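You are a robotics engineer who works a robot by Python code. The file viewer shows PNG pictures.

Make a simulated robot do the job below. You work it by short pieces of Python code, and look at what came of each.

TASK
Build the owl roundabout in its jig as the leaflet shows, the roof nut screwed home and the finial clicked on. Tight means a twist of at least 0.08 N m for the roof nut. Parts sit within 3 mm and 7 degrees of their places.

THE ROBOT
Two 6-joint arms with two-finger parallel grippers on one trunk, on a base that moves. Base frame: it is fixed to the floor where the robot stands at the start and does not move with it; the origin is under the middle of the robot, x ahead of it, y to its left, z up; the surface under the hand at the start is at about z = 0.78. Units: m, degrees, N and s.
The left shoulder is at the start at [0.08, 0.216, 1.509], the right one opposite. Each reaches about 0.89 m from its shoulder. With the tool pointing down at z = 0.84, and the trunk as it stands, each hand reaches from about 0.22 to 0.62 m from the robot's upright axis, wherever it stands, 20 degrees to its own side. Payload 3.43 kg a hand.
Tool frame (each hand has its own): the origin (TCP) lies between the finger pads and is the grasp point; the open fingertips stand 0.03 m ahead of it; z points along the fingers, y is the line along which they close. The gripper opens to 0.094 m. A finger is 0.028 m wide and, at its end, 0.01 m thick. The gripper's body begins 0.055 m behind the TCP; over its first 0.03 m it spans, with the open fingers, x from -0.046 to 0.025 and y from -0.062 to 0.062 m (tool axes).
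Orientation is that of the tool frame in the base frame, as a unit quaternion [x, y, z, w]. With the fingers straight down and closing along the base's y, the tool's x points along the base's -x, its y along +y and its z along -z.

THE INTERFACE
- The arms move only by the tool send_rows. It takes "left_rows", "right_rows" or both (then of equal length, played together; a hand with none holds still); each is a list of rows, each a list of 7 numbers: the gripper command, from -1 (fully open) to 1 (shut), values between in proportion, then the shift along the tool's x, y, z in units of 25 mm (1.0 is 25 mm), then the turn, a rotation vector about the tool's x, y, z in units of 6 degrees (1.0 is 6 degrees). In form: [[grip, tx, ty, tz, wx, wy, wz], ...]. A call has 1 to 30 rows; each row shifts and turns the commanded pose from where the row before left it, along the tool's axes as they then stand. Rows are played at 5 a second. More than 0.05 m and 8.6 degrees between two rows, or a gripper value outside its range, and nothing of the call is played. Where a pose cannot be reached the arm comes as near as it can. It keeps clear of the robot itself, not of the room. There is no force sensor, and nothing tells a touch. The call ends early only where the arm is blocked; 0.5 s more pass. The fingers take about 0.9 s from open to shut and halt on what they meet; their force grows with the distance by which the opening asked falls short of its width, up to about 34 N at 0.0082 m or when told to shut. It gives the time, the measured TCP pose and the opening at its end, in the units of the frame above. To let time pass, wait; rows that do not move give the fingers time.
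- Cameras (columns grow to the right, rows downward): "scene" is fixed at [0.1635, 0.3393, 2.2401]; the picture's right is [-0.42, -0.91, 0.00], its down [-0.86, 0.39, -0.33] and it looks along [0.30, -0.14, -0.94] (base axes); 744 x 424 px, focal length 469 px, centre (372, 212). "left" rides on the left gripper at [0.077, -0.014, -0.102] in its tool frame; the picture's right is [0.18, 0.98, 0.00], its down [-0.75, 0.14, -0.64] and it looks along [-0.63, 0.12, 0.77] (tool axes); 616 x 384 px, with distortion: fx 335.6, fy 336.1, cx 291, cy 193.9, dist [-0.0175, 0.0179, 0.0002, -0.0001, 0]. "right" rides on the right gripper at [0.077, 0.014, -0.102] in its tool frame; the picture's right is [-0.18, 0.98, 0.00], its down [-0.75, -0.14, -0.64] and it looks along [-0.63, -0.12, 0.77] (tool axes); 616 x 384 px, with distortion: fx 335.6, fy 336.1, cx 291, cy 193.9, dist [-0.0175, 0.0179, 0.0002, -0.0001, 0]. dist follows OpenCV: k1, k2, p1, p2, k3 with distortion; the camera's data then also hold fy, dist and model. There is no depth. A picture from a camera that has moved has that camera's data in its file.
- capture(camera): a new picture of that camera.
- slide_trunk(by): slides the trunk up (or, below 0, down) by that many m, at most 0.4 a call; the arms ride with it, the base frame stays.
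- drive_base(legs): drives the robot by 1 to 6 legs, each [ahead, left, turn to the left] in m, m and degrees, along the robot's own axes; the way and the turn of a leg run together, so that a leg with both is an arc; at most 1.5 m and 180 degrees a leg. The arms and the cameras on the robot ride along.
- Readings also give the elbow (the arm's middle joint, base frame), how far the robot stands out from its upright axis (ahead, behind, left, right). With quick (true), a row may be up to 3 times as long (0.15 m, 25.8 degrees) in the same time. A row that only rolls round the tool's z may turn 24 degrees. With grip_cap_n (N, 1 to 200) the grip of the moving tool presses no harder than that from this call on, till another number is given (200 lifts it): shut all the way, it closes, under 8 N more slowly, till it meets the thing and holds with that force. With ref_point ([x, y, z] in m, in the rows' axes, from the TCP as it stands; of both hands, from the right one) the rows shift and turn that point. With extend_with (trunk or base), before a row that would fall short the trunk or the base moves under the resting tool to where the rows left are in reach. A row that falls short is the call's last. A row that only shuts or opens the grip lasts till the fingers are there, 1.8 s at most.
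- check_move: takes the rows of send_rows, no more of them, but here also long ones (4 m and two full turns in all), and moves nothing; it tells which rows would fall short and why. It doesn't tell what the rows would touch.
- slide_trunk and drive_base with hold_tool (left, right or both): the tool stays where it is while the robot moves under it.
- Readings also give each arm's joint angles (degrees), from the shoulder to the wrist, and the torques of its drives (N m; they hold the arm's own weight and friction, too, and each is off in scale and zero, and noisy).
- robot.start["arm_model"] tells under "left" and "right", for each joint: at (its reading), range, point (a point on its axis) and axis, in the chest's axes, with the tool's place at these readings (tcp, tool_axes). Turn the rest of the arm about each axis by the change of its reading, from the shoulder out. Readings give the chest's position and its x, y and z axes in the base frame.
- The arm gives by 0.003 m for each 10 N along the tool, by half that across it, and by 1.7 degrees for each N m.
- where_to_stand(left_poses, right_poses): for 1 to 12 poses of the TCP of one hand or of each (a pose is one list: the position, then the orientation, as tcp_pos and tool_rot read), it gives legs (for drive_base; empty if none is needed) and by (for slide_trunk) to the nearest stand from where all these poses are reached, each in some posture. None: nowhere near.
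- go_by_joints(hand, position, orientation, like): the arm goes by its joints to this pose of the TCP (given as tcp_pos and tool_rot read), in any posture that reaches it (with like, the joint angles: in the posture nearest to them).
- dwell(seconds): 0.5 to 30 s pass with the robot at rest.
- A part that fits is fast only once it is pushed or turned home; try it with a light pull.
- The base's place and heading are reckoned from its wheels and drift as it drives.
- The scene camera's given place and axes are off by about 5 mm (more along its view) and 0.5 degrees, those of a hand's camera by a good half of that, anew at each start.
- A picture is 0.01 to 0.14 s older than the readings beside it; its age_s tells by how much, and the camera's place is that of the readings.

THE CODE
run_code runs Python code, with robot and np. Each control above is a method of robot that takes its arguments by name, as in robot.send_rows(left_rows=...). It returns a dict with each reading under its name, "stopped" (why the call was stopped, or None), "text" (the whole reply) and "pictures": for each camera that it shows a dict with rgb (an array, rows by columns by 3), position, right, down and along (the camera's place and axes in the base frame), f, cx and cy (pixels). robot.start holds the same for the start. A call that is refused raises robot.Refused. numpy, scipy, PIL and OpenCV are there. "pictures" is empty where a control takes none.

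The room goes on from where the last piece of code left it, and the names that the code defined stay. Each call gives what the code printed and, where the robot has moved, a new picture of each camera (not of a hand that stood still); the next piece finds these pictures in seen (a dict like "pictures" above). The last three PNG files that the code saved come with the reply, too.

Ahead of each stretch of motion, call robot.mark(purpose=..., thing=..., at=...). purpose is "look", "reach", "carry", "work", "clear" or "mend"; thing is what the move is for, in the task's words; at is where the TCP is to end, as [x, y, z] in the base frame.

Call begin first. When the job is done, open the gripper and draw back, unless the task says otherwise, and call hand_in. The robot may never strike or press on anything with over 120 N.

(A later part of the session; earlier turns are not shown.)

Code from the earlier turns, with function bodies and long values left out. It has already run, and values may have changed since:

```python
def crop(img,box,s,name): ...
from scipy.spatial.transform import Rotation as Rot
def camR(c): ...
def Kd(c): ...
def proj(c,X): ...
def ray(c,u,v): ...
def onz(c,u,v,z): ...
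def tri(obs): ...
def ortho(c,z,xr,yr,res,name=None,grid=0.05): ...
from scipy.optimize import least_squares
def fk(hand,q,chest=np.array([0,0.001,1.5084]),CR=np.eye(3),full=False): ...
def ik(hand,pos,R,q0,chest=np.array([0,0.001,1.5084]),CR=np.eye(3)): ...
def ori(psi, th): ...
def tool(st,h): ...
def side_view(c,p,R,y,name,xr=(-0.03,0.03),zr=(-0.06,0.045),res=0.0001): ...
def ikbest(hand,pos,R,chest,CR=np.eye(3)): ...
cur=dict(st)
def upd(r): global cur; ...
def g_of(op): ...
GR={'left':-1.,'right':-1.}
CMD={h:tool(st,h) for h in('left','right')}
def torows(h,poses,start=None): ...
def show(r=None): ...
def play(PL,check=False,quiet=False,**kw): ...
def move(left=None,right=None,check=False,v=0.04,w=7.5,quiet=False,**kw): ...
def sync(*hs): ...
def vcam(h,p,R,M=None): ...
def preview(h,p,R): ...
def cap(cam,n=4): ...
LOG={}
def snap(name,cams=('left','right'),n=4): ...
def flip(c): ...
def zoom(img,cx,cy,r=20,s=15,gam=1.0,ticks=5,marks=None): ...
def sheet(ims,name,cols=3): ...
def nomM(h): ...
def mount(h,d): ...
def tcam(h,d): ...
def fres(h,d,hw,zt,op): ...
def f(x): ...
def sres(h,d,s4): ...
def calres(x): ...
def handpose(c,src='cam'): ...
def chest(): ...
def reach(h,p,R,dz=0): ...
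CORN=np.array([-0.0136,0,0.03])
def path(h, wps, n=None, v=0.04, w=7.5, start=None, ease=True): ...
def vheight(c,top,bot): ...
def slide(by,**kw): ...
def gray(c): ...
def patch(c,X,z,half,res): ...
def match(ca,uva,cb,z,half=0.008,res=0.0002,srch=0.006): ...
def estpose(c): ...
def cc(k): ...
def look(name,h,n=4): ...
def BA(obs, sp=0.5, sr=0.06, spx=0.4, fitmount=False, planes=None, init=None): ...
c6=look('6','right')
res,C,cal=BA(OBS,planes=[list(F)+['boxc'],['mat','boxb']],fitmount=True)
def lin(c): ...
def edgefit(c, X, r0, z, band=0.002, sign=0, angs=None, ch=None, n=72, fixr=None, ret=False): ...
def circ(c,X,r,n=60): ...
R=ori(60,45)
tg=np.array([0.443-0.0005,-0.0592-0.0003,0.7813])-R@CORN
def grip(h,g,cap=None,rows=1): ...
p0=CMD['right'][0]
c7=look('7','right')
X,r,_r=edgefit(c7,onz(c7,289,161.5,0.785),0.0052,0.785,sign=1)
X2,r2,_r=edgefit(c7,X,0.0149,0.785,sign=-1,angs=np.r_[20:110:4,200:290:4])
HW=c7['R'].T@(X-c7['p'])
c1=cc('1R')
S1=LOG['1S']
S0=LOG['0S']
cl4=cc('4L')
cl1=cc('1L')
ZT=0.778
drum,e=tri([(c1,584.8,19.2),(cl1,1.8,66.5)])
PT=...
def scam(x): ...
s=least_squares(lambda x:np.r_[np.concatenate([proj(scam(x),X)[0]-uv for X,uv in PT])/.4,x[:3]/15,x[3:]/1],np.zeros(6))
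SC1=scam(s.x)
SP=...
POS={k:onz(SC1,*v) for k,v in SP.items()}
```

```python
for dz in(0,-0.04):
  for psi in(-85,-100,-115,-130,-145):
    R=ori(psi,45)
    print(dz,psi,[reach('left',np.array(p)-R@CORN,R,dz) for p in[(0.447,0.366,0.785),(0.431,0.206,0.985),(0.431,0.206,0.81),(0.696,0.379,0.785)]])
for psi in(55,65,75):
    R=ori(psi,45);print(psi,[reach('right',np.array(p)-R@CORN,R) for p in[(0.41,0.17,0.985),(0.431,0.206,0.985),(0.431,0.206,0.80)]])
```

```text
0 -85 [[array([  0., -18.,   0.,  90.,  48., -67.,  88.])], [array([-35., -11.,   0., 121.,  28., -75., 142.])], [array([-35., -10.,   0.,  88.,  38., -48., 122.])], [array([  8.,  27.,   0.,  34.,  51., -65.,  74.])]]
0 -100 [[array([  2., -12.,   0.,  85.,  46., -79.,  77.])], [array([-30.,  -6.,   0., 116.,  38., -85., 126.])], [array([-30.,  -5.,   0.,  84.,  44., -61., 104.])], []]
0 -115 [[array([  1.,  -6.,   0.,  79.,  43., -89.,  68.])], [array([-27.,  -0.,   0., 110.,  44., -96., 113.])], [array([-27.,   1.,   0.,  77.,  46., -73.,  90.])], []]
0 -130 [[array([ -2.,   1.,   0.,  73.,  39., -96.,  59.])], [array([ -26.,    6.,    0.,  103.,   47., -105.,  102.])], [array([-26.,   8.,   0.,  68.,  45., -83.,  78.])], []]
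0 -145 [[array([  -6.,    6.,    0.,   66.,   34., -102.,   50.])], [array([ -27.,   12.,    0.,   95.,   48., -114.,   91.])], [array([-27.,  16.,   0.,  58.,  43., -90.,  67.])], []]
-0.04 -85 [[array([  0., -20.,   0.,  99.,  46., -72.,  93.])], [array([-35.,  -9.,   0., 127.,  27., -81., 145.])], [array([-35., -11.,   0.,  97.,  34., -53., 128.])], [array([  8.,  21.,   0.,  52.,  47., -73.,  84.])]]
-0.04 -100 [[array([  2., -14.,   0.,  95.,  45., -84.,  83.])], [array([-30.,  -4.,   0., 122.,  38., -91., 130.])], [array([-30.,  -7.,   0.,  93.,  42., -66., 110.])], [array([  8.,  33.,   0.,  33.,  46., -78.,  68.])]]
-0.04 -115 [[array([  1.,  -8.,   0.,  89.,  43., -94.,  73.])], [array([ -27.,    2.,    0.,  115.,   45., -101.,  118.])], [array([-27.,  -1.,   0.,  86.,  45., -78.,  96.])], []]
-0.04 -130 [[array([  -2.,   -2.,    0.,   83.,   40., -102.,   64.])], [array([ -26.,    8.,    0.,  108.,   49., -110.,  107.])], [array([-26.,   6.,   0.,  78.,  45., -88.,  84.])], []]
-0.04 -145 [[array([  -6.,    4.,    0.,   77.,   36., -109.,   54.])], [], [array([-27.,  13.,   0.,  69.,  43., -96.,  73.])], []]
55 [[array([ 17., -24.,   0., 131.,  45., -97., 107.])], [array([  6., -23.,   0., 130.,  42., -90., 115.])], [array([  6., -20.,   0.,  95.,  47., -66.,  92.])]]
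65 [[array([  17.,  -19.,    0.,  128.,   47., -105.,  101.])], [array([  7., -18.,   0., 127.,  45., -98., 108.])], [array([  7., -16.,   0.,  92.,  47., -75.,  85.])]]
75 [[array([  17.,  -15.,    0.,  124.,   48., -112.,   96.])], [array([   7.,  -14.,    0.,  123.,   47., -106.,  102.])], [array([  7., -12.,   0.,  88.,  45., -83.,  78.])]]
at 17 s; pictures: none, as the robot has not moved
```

```python
SH=np.array([0.431,0.206,0.955])
R=ori(60,45);u=np.array([np.cos(np.radians(60)),np.sin(np.radians(60)),0])
tg=SH-0.03*u+[0,0,0.04]-R@HW
p0=CMD['right'][0]
RL=ori(-100,45);tl=np.array([0.447,0.366,0.88])-RL@CORN
sync('left')
robot.mark(purpose='carry',thing='washer',at=list(tg))
WR=[(p0+[0,0,0.03],R,1,0.02),(p0+[0,0.03,0.11],R),(tg+[0.005,-0.07,-0.005],R),(tg,R)]
WL=[(tl,RL,g_of(0.05))]
move(right=WR,left=WL,check=True)
move(right=WR,left=WL)
c8=look('8','right');l8=look('8','left')
crop(c8['rgb'],(100,0,500,260),3.5,'a.png');crop(l8['rgb'],(100,0,500,260),3.5,'b.png')
```

```text
15 rows: left hand would fall short: row 1, 2, 3, 4, 5, 6, 7, 8 (row 1: joint 5 at its end (1 is at the shoulder); short by 0.007 m and 2.0 degrees; another posture of the arm reaches the last pose; with extend_with the robot looks for a place from which the rows are in reach)
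left tcp [0.6495 0.6816 1.0058] err mm [200.5 304.2  95. ] deg [ 27.66 -40.4  -84.22] open 0.0501 q [27.0, 17.3, 0.0, 97.1, 0.5, -115.3, -25.5] tau [0.82, 14.89, -1.21, 6.04, -0.12, -0.08, -0.13]
right tcp [ 0.439  -0.0694  0.8179] err mm [  28.7 -238.4 -203.1] deg [-0.08  0.05 -0.05] open 0.0281 q [45.1, 11.8, 0.0, 59.1, 39.5, -93.3, 58.5] tau [-1.04, 12.23, -0.36, 5.21, 0.78, -0.42, -0.07]
t 17.9 stopped None chest [0.1049, 0.3612, 1.4492] base [0.1044, 0.3621, -10.9]
8R est-cmd mm [  29.1 -238.4 -203.2] cam/tcp/fk [array([ 0.4,  0. , -0.1]), array([-0.4,  0. ,  0.1]), array([-0. , -0.1,  0. ])]
8L est-cmd mm [200.  303.8  95.7] cam/tcp/fk [array([-1.3, -0.9,  0.4]), array([ 0.5,  0.4, -0.8]), array([0.9, 0.6, 0.4])]
at 18 s; pictures: scene, right, left, a.png, b.png
```

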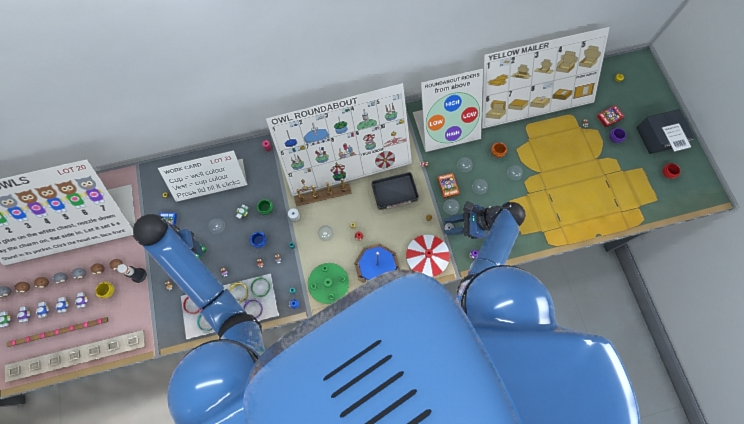

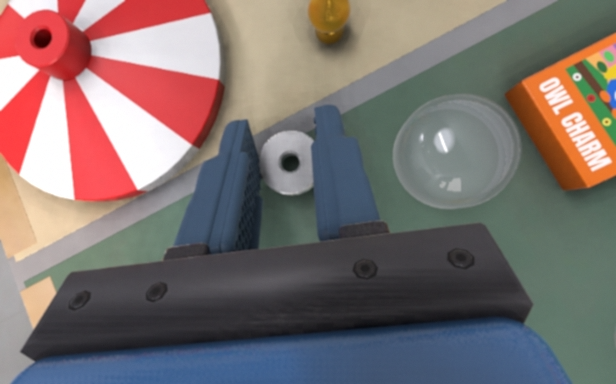

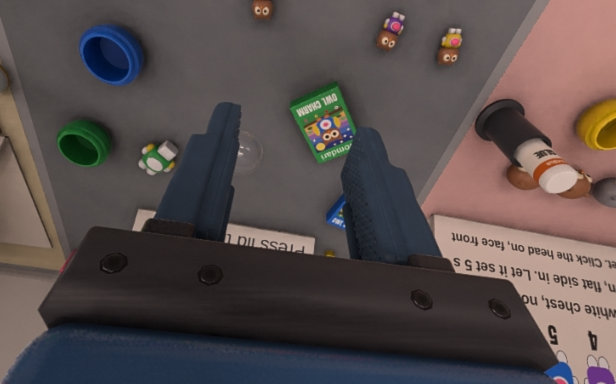

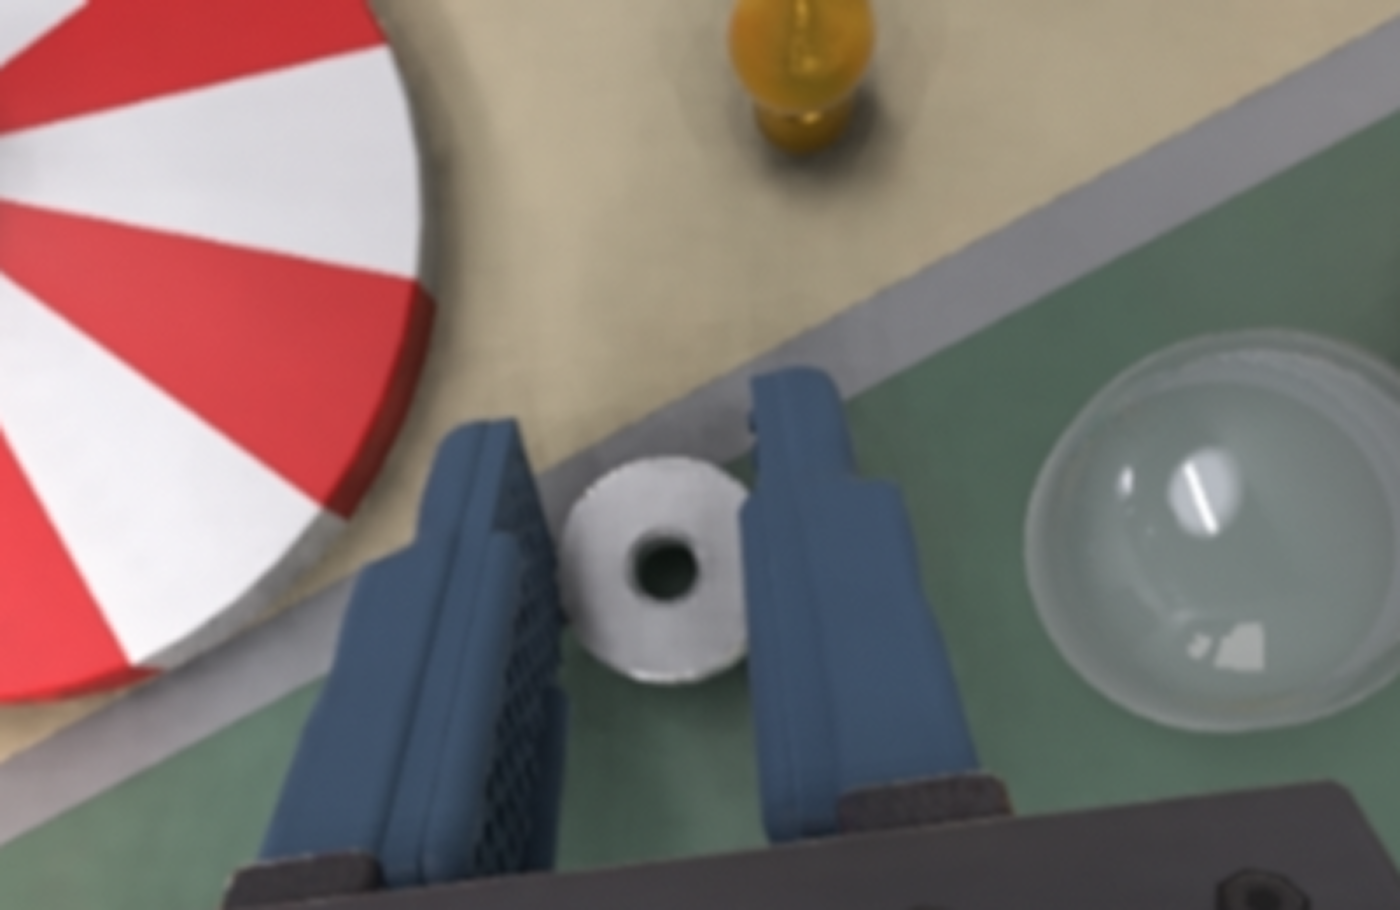

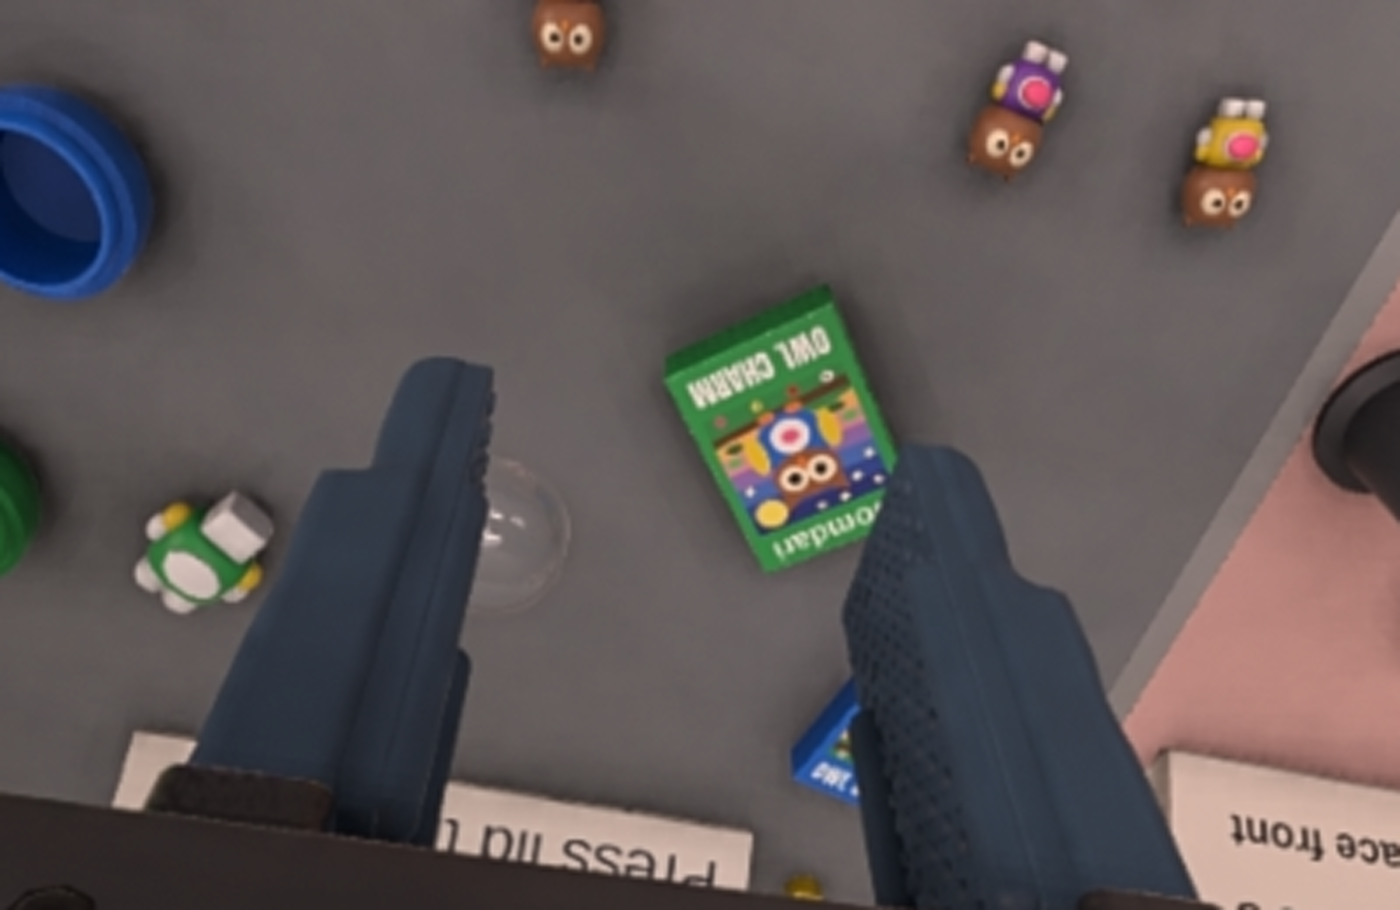

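```python
def curq(h): return np.array(cur[h+'_joint angles'],float)
def jway(h,p,R,g=None,k=8,q0=None,qg=None):
    # waypoints that follow a straight line in joint space to (p,R)
    ch,CR=chest();q0=curq(h) if q0 is None else q0
    q1,e=ik(h,np.array(p),R,q0 if qg is None else qg,ch,CR)
    if e>0.5:
        c=[q for q in ikbest(h,np.array(p),R,ch,CR) if q[5]<0];q1=min(c,key=lambda q:np.abs(q-q0).max())
    W=[fk(h,q0+(q1-q0)*i/k,ch,CR) for i in range(1,k)]+[(np.array(p),R)]
    return [(a,b,GR[h] if g is None else g) for a,b in W]
def qtrace(h,poses):
    ch,CR=chest();q=curq(h);Q=[];E=[]
    for p,R,g in poses:
        q,e=ik(h,p,R,q,ch,CR);Q.append(q);E.append(e)
    return np.array(Q),np.array(E)
def move(left=None,right=None,check=False,v=0.04,w=7.5,quiet=False,**kw):
    W={h:x for h,x in(('left',left),('right',right)) if x}
    n=max(len(path(h,x,v=v,w=w)) for h,x in W.items())
    PL={h:path(h,x,n=n,v=v,w=w) for h,x in W.items()}
    k=int(np.ceil(n/30))
    txt=robot.check_move(**{h+'_rows':torows(h,x[::-1][::k][::-1]) for h,x in PL.items()})['text']
    if check or 'short' in txt:
        print(n,'rows:',txt)
        for h,x in PL.items():
            Q,E=qtrace(h,x)
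            for (p,R,g),q,e in zip(x,Q,E): print(h,p.round(3),q.round(),round(e,1))
        if check: return
        raise RuntimeError('would fall short')
    return play(PL,quiet=quiet,**kw)
p0=CMD['right'][0]
WR=[(p0+[0,0,0.025],R,1,0.02),(p0+[0,0.03,0.105],R),(tg+[0.005,-0.07,-0.005],R),(tg,R)]
WL=jway('left',tl,RL)
print([w[0].round(3) for w in WL])
move(right=WR,left=WL)
c8=look('8','right');l8=look('8','left')
crop(c8['rgb'],(100,0,500,260),3.5,'a.png');crop(l8['rgb'],(100,0,500,260),3.5,'b.png')
```

```text
[array([0.64 , 0.636, 0.982]), array([0.625, 0.59 , 0.961]), array([0.605, 0.547, 0.943]), array([0.58 , 0.505, 0.93 ]), array([0.552, 0.467, 0.919]), array([0.519, 0.432, 0.913]), array([0.485, 0.403, 0.91 ]), array([0.449, 0.377, 0.911])]
left tcp [0.4506 0.3782 0.909 ] err mm [ 1.6  0.8 -1.8] deg [ 0.13 -0.04  0.62] open 0.0501 q [2.0, -15.8, 0.0, 106.1, 44.8, -90.7, 89.6] tau [0.77, 4.14, -0.93, 5.95, 1.13, -0.1, -0.25]
right tcp [0.4114 0.1685 1.0214] err mm [ 1.1 -0.5  0.4] deg [ 0.02 -0.02 -0.16] open 0.0281 q [14.9, -21.0, 0.0, 130.1, 45.8, -100.3, 106.9] tau [-1.07, 1.97, -0.62, 6.5, 0.86, 0.21, -0.16]
t 21.5 stopped None chest [0.105, 0.3612, 1.4492] base [0.1045, 0.3621, -10.9]
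8R est-cmd mm [ 1.4 -1.6  0.8] cam/tcp/fk [array([ 0.6, -0.2,  0.6]), array([-0.3,  1.1, -0.4]), array([-0.3, -0.9, -0.2])]
8L est-cmd mm [ 1.8  0.2 -1.3] cam/tcp/fk [array([-0.3, -0.3,  0.3]), array([-0.2,  0.6, -0.5]), array([ 0.5, -0.3,  0.2])]
at 22 s; pictures: scene, right, left, a.png, b.png
```

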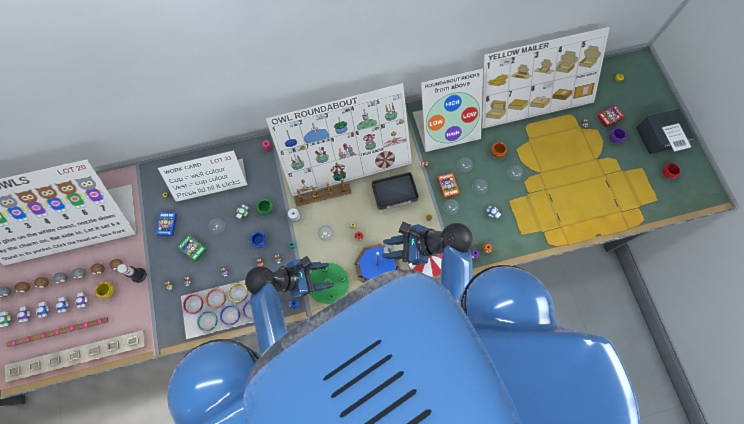

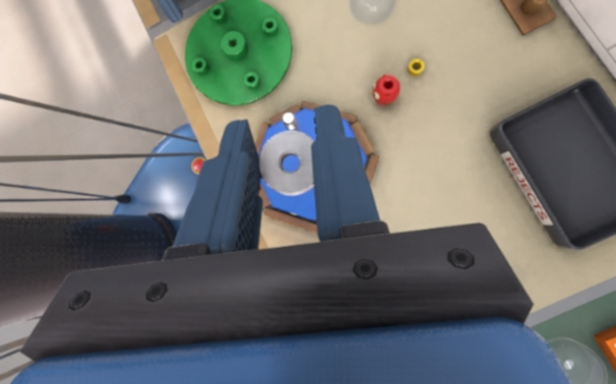

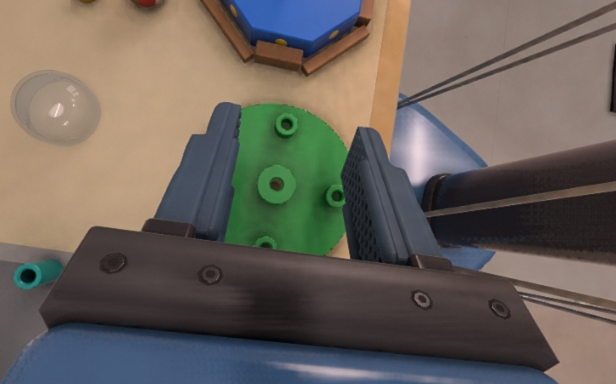

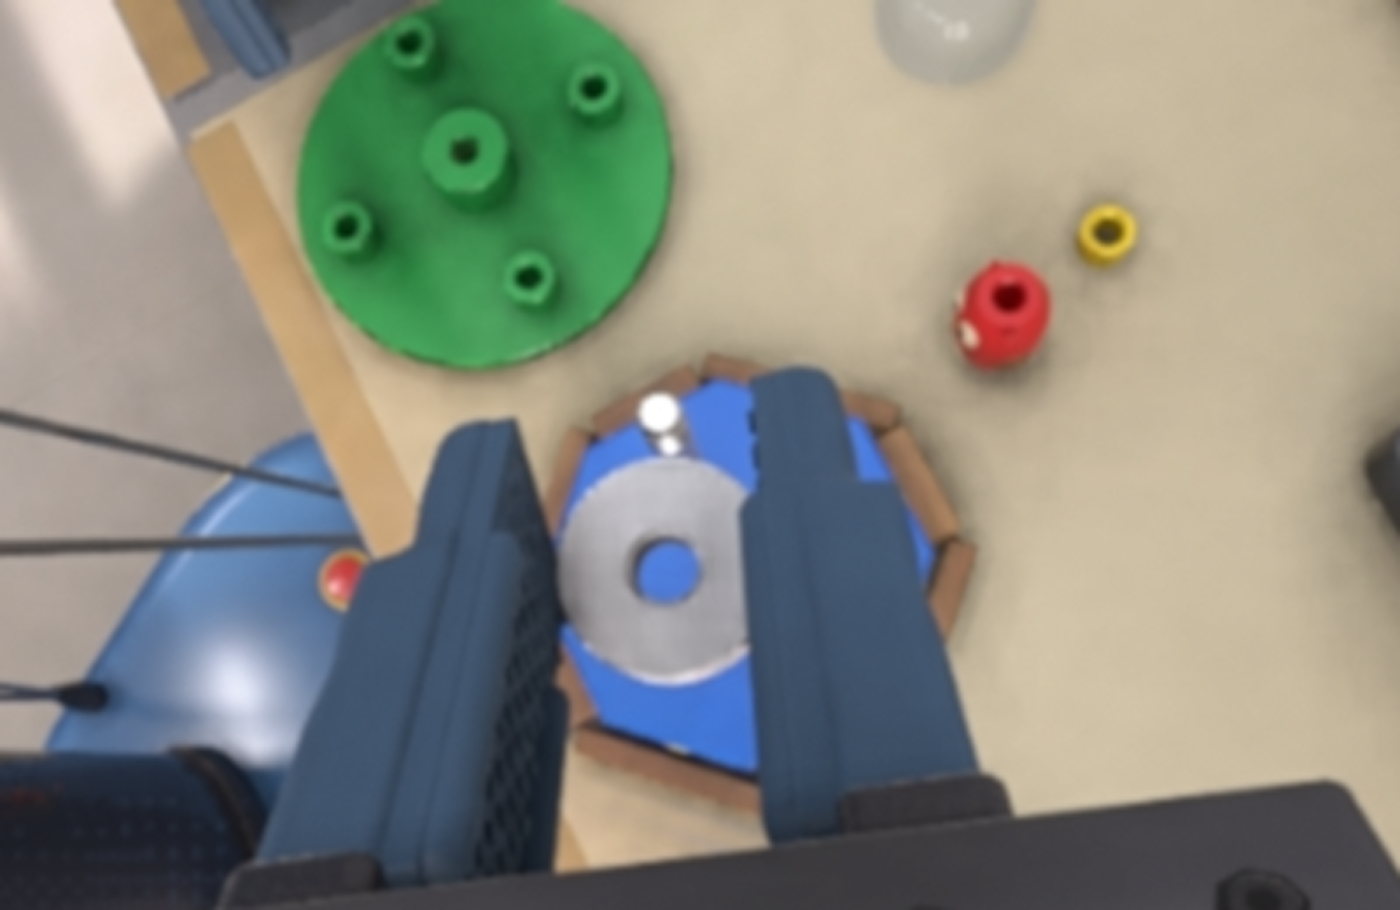

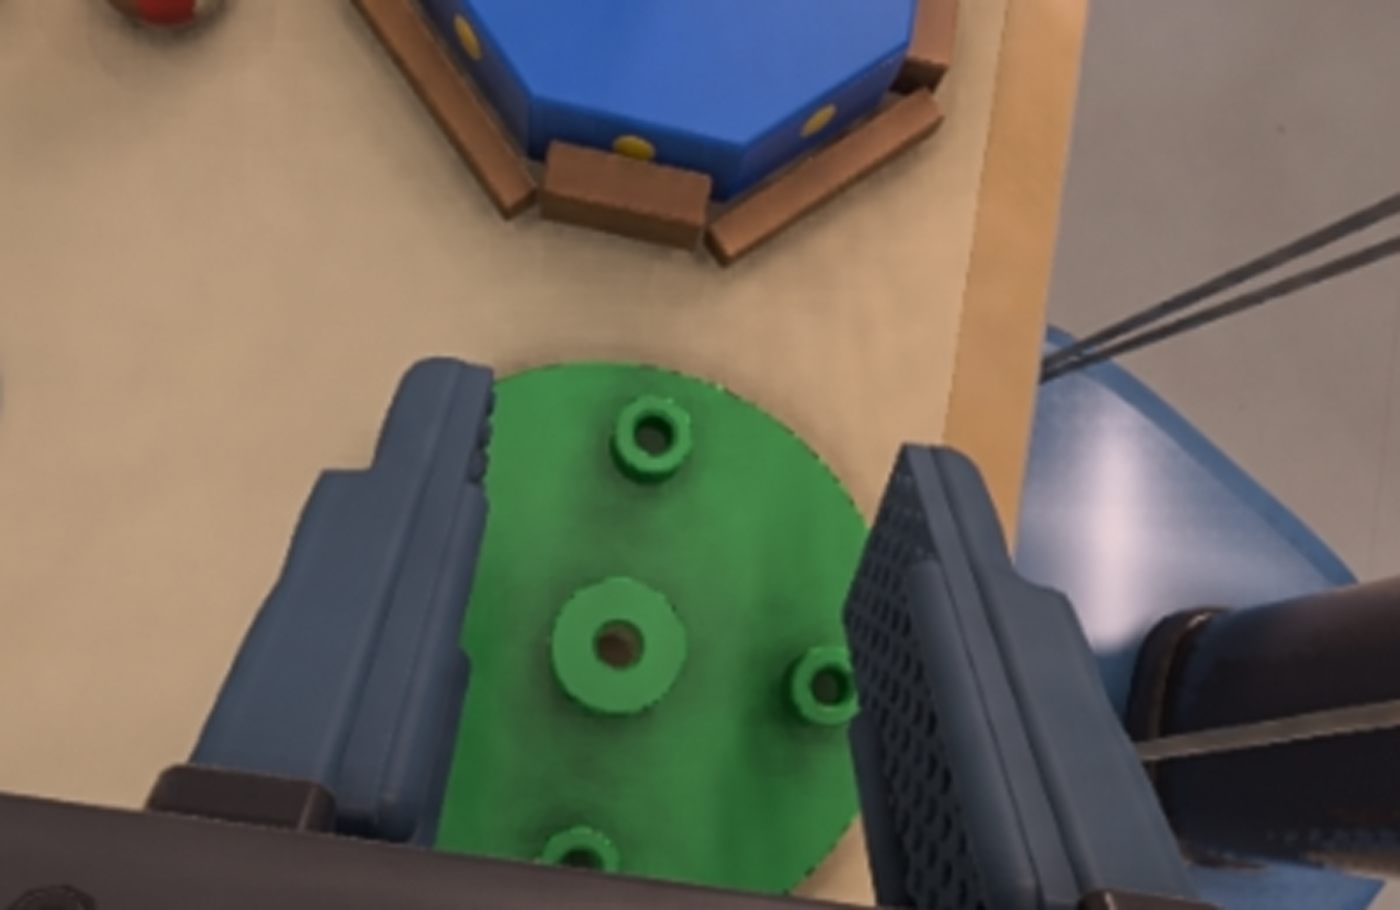

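```python
sheet([zoom(c8,289,125,20,12),zoom(c8,232,43,20,12),zoom(l8,277,184,24,10),zoom(l8,286,124,20,12),zoom(c8,251,79,20,12),zoom(c8,305,105,20,12),zoom(l8,255,45,20,12),zoom(l8,308,55,20,12)],'a.png',4)
for z in(0.95,0.955,0.96): print(onz(c8,288.3,117.7,z))
```

```text
[0.4336 0.2104 0.95  ]
[0.4332 0.2087 0.955 ]
[0.4327 0.2071 0.96  ]
at 22 s; pictures: a.png
```

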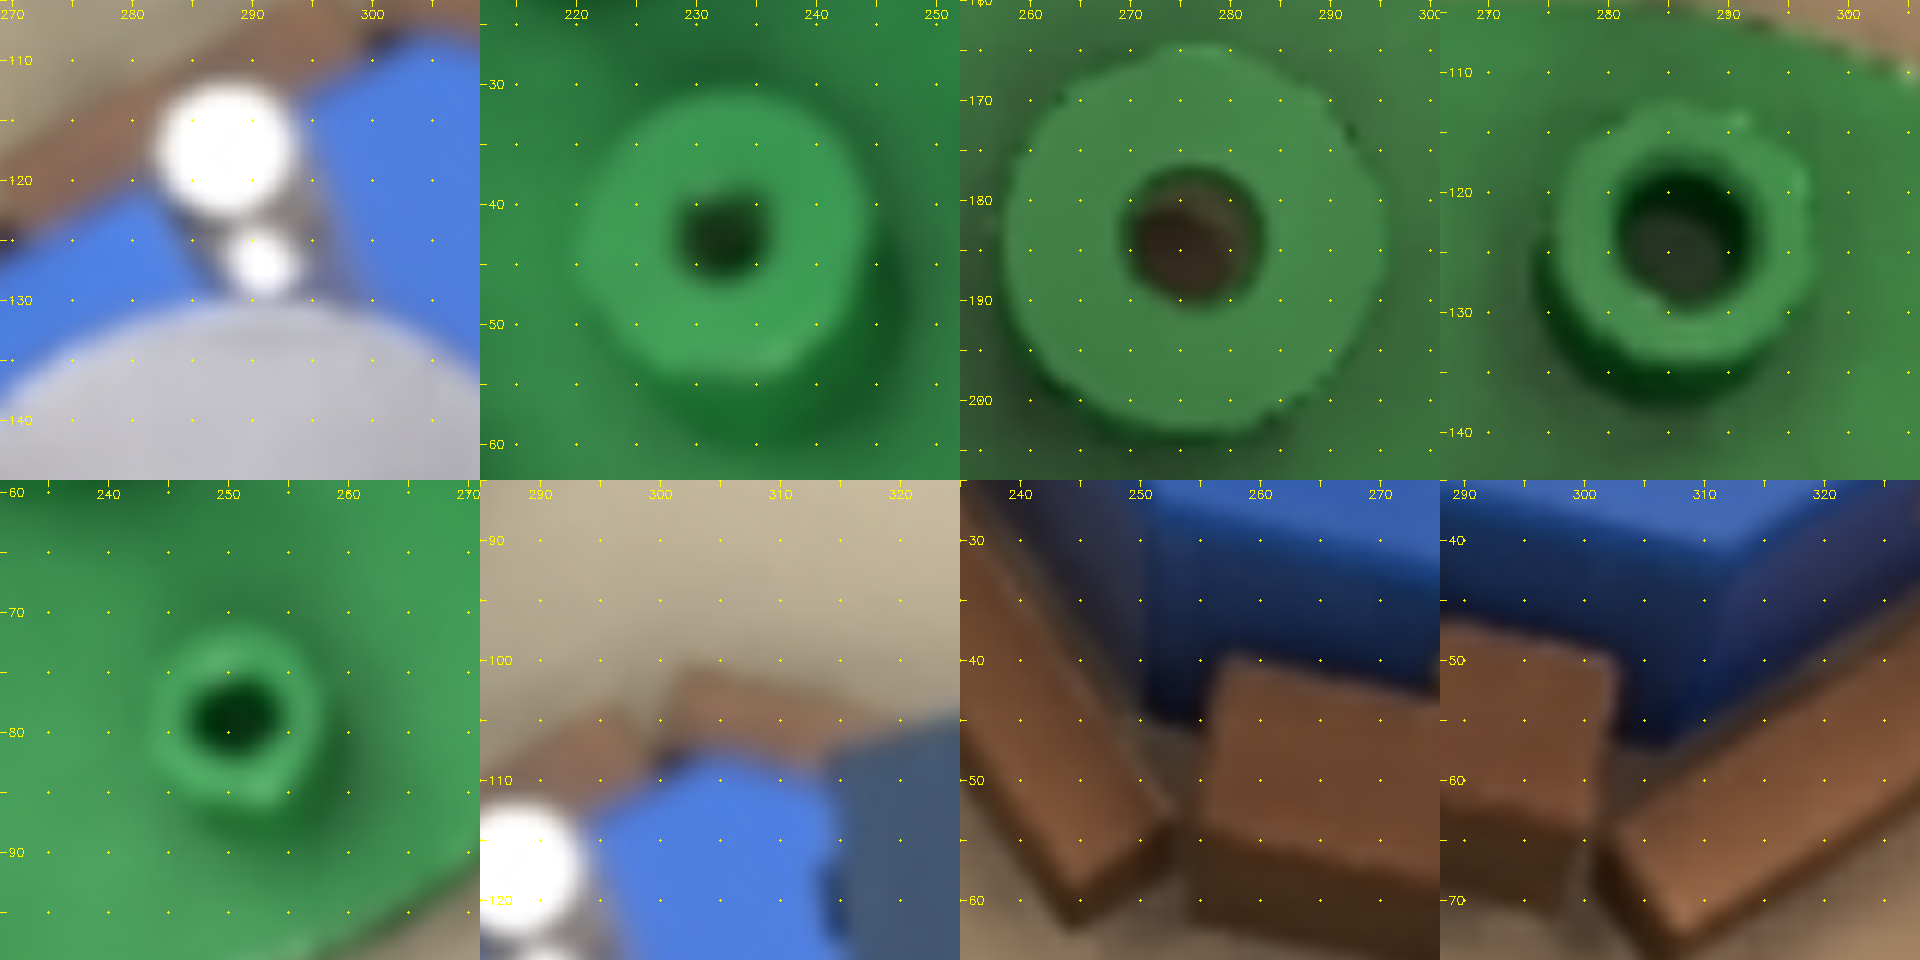

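```python
print('hub',tri([(c8,232.2,42.4),(l8,276.3,183.5)]))
print('socket',tri([(c8,250.4,78.6),(l8,286.4,123.3)]))
print('base corner',tri([(c8,304.8,107.3),(l8,250.5,27.2)]))
print('jig corner',tri([(c8,301.8,100.2),(l8,244,59)]))
T=tri([(c8,304.8,107.3),(l8,250.5,27.2)])[0];print(vheight(l8,T,(250.5,45.5)))
A=onz(l8,250.5,27.2,T[2]);B=onz(l8,313,40.8,T[2]);e=B-A;L=np.linalg.norm(e);n=np.array([e[1],-e[0],0])/L
print(L,(A+B)/2+n*L*1.2071,(A+B)/2-n*L*1.2071)
print(edgefit(c8,c8['p']+c8['R']@HW,0.0044,(c8['p']+c8['R']@HW)[2],ch=[-1,0,1],sign=-1),c8['p']+c8['R']@HW)
```

```text
hub (array([0.4487, 0.3668, 0.8053]), [array([-0.2,  0.1]), array([-0.3, -0.1])])
socket (array([0.4399, 0.3228, 0.8002]), [array([-0.1,  0.1]), array([-0.2, -0.1])])
base corner (array([0.4649, 0.256 , 0.8076]), [array([-0.4,  0.2]), array([-0.6, -0.2])])
jig corner (array([0.4698, 0.2705, 0.7893]), [array([-0.3,  0.2]), array([-0.6, -0.1])])
[0.4642 0.256  0.7821]
0.04536404858866352 [0.4518 0.314  0.8076] [0.4326 0.2061 0.8076]
(array([0.4175, 0.1772, 0.9958]), np.float64(0.00376336571314178), np.float64(0.09352393910324519)) [0.4174 0.1784 0.9958]
at 22 s; pictures: none, as the robot has not moved
```

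```python
SH=np.array([0.4326,0.2063,0.962])
R=ori(60,45);tg=SH+[0,0,0.019]-R@HW
robot.mark(purpose='carry',thing='washer',at=list(tg))
move(right=[(tg,R)],v=0.015)
c9=look('9','right')
sheet([zoom(c9,289,162,25,16,marks=[proj(c9,SH),proj(c9,c9['p']+c9['R']@HW)]),zoom(c8,289,162,25,16)],'a.png',2)
```

```text
left tcp [0.4503 0.3783 0.9092] err mm [-0.5  0.7 -0.3] deg [-0.04 -0.16 -0.05] open 0.0501 q [2.0, -15.8, 0.0, 106.1, 44.8, -90.8, 89.6] tau [1.05, 3.58, -0.83, 6.25, 1.12, -0.14, -0.17]
right tcp [0.4233 0.1959 1.0047] err mm [-3.6  0.6 -2.3] deg [ 0.04 -0.06 -0.11] open 0.0281 q [6.5, -21.3, 0.0, 127.5, 43.7, -92.6, 110.4] tau [-1.09, 2.2, -0.42, 6.83, 0.78, 0.32, -0.16]
t 23.0 stopped None chest [0.1045, 0.3614, 1.4492] base [0.1044, 0.3621, -10.9]
9R est-cmd mm [-3.1  0.7 -1.6] cam/tcp/fk [array([ 0.5,  0.1, -0.3]), array([-0.5, -0.1, -0.7]), array([ 0.1, -0.1,  1.1])]
at 23 s; pictures: scene, right, a.png
```

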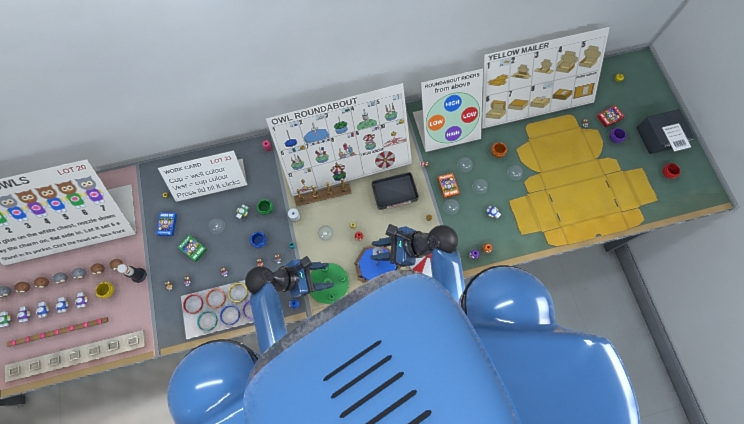

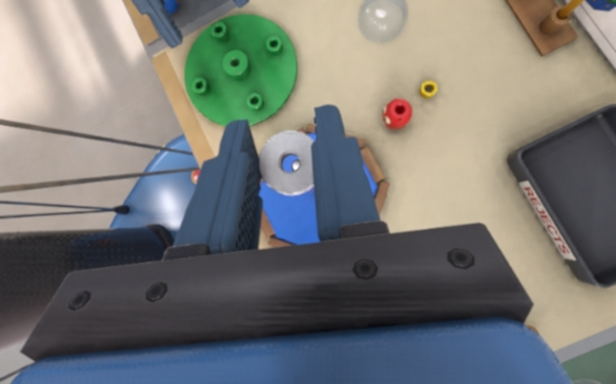

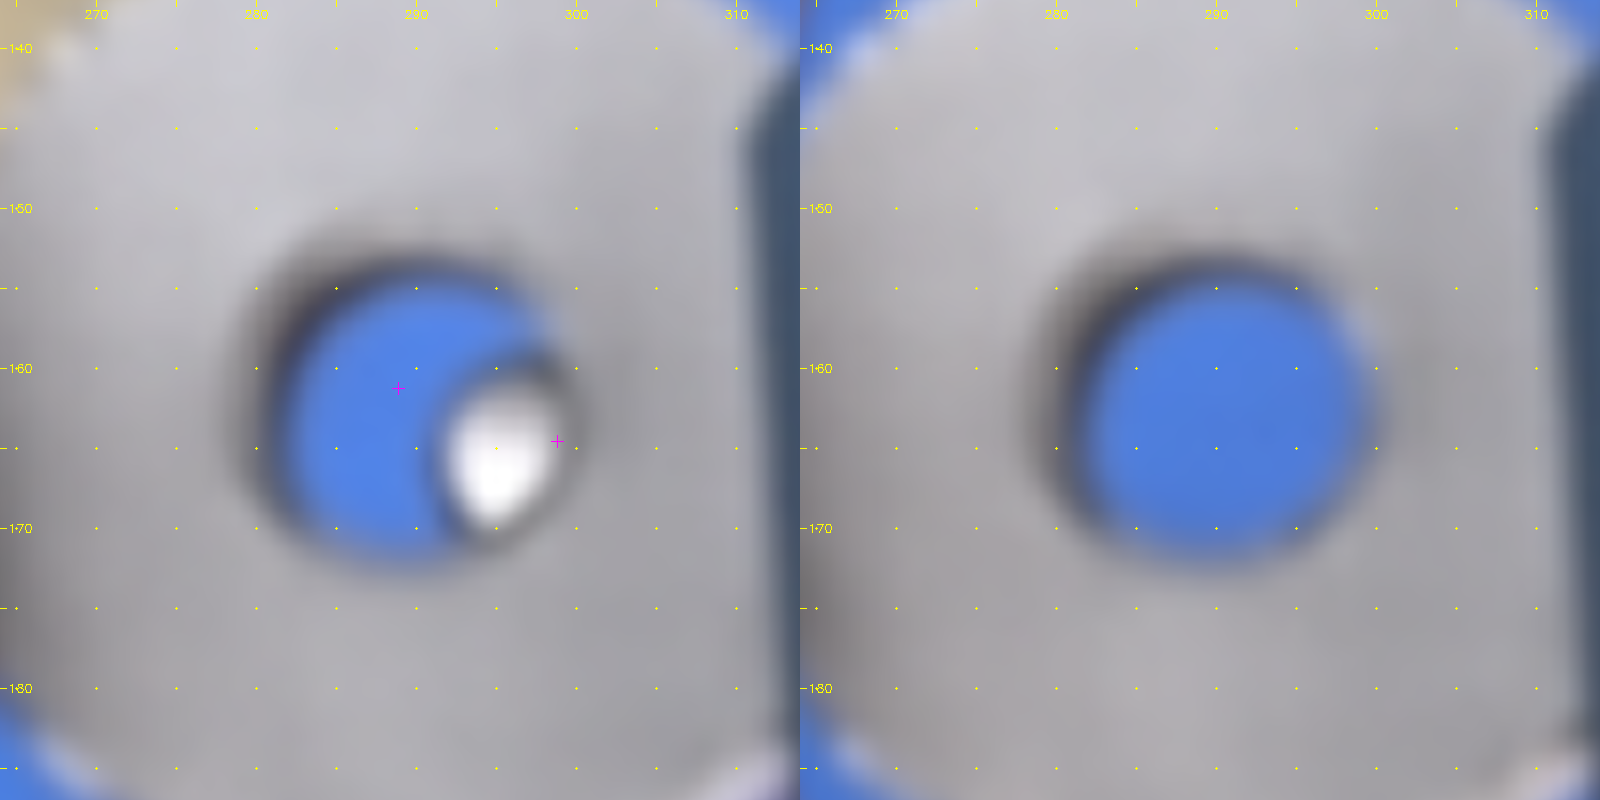

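```python
print(tri([(c8,287.9,117.3),(c9,298.1,166.3)]))
for z in(0.958,0.962): print(onz(c9,298.1,166.3,z),c9['p']+c9['R']@HW)
HW=c9['R'].T@(onz(c9,289.4,161.7,(c9['p']+c9['R']@HW)[2])-c9['p']);print(HW)
SH=onz(c9,298.1,166.3,0.961)
R=c9['R'];tg=SH+[0,0,0.008+0.005]-R@HW;print(tg-c9['p'])
robot.mark(purpose='carry',thing='washer',at=list(tg))
move(right=[(tg,R)],v=0.004)
c10=look('10','right')
a=c10['p']+c10['R']@HW
sheet([zoom(c10,289,162,25,16,marks=[proj(c10,SH),proj(c10,a),circ(c10,np.r_[a[:2],SH[2]],0.004)])],'a.png',1)
```

```text
(array([0.4318, 0.2043, 0.9694]), [array([-0.3,  0.1]), array([ 0.3, -0.1])])
[0.4318 0.2066 0.958 ] [0.4296 0.207  0.9794]
[0.4318 0.2058 0.962 ] [0.4296 0.207  0.9794]
[-0.0098 -0.0003  0.027 ]
[ 0.0021 -0.0006 -0.0054]
left tcp [0.4505 0.3783 0.9091] err mm [-0.3  0.7 -0.4] deg [-0.03 -0.01 -0.11] open 0.0501 q [2.0, -15.8, 0.0, 106.1, 44.8, -90.8, 89.6] tau [0.98, 3.43, -1.01, 6.38, 1.09, -0.15, -0.19]
right tcp [0.4253 0.1939 1.0009] err mm [-0.6 -1.4  0.9] deg [0.1  0.01 0.09] open 0.0281 q [6.9, -20.9, 0.0, 126.4, 43.8, -92.4, 109.7] tau [-1.21, 1.77, -0.32, 6.97, 0.84, 0.48, -0.12]
t 23.7 stopped None chest [0.1047, 0.3613, 1.4492] base [0.1044, 0.3621, -10.9]
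10R est-cmd mm [ 0.2 -1.6  1.5] cam/tcp/fk [array([0.7, 0. , 0.2]), array([-0.9,  0.2, -0.6]), array([ 0.2, -0.2,  0.5])]
at 24 s; pictures: scene, right, a.png
```

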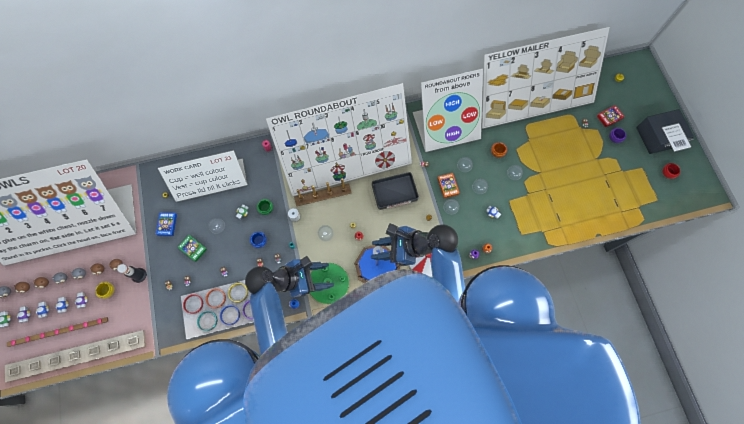

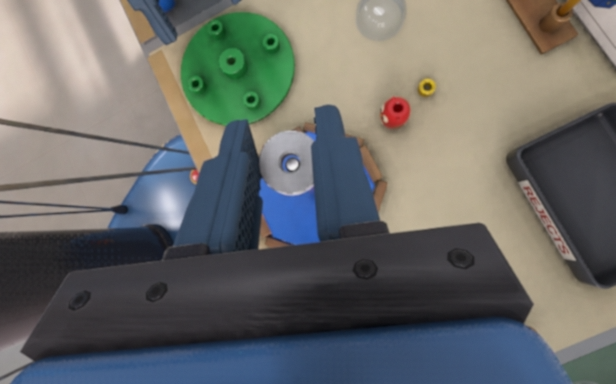

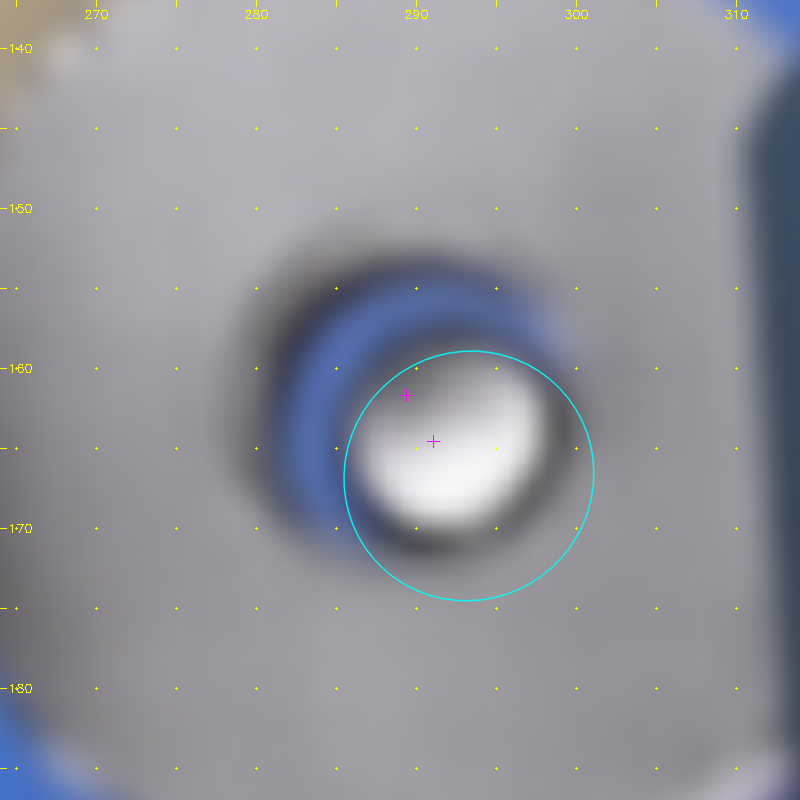

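```python
def down(h,dz,dxy=(0,0),v=0.02,slow=0.0,**kw):
    p,R=CMD[h];p=p+np.r_[dxy,0]
    W=[(p-[0,0,slow],R,GR[h],0.004)] if slow else []
    return move(**{h:W+[(p-[0,0,dz],R)]},v=v,**kw)
robot.mark(purpose='carry',thing='washer',at=list(CMD['right'][0]-[0,0,0.16]))
down('right',0.04,(0.0002,0.0005),v=0.012,slow=0.012)
c11=look('11','right')
a=c11['p']+c11['R']@HW;print(a)
sheet([zoom(c11,283,150,45,10,marks=[proj(c11,SH),proj(c11,a),circ(c11,np.r_[a[:2],SH[2]],0.004)])],'a.png',1)
```

```text
left tcp [0.4502 0.3782 0.9092] err mm [-0.6  0.6 -0.3] deg [-0.04 -0.16 -0.05] open 0.0501 q [2.0, -15.8, 0.0, 106.1, 44.8, -90.8, 89.6] tau [1.07, 3.77, -0.69, 6.26, 1.13, -0.13, -0.23]
right tcp [0.4263 0.1971 0.9613] err mm [-0.1  2.9 -0.2] deg [ 0.12  0.07 -0.02] open 0.0276 q [6.3, -21.3, 0.0, 119.4, 43.8, -86.9, 105.1] tau [-0.61, 2.53, -1.03, 7.32, 0.88, 0.59, -0.15]
t 25.6 stopped None chest [0.103, 0.3607, 1.449] base [0.1044, 0.3621, -10.9]
11R est-cmd mm [ 0.5  2.  -0.1] cam/tcp/fk [array([1.6, 0.1, 0.1]), array([-0.6,  0.8, -0.1]), array([-1. , -0.9,  0. ])]
[0.4326 0.2071 0.9354]
at 26 s; pictures: scene, right, a.png
```

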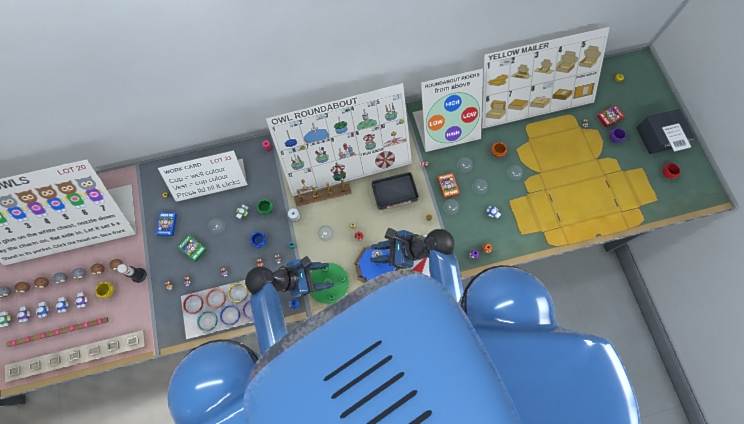

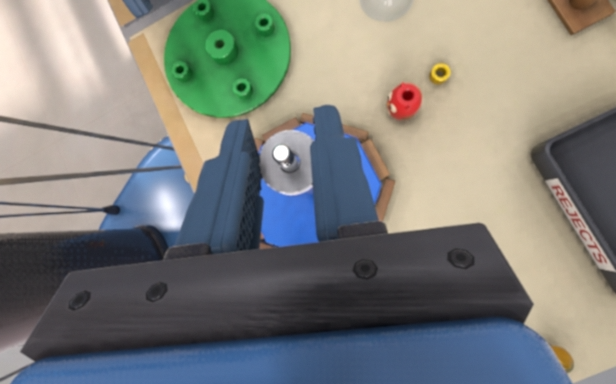

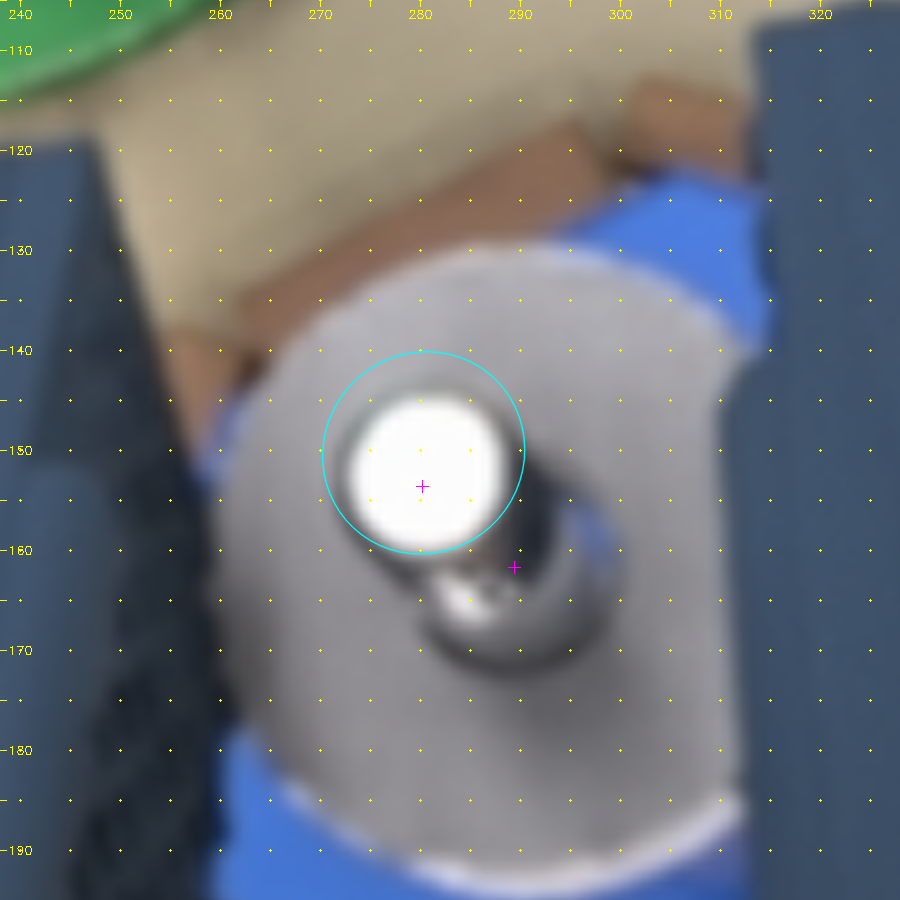

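```python
a=c11['p']+c11['R']@HW
R=c11['R'];tg=np.array([0.4324,0.2064,0.8165])-R@HW
robot.mark(purpose='carry',thing='washer',at=list(tg))
move(right=[(tg+[0,0,0.012],R),(tg,R,1,0.008)],v=0.02)
c12=look('12','right');a=c12['p']+c12['R']@HW;print(a)
snap('12',('left','scene'))
```

```text
left tcp [0.4505 0.3784 0.9091] err mm [-0.3  0.8 -0.4] deg [-0.04 -0.16 -0.05] open 0.0501 q [2.0, -15.8, 0.0, 106.1, 44.8, -90.8, 89.6] tau [0.94, 3.71, -0.89, 6.17, 1.12, -0.19, -0.23]
right tcp [0.4247 0.1953 0.8408] err mm [-2.  -0.3 -1.7] deg [ 0.01 -0.09  0.06] open 0.0276 q [6.7, -18.6, 0.0, 95.5, 46.8, -72.0, 89.4] tau [-1.7, 1.86, -0.48, 6.4, 0.72, -0.07, -0.09]
t 27.4 stopped None chest [0.1034, 0.361, 1.449] base [0.1045, 0.3621, -10.9]
12R est-cmd mm [-1.8 -0.4 -1.2] cam/tcp/fk [array([0.7, 0.4, 0.3]), array([-0.2,  0.1, -0.5]), array([-0.5, -0.5,  0.2])]
[0.4307 0.206  0.8153]
at 27 s; pictures: scene, right
```

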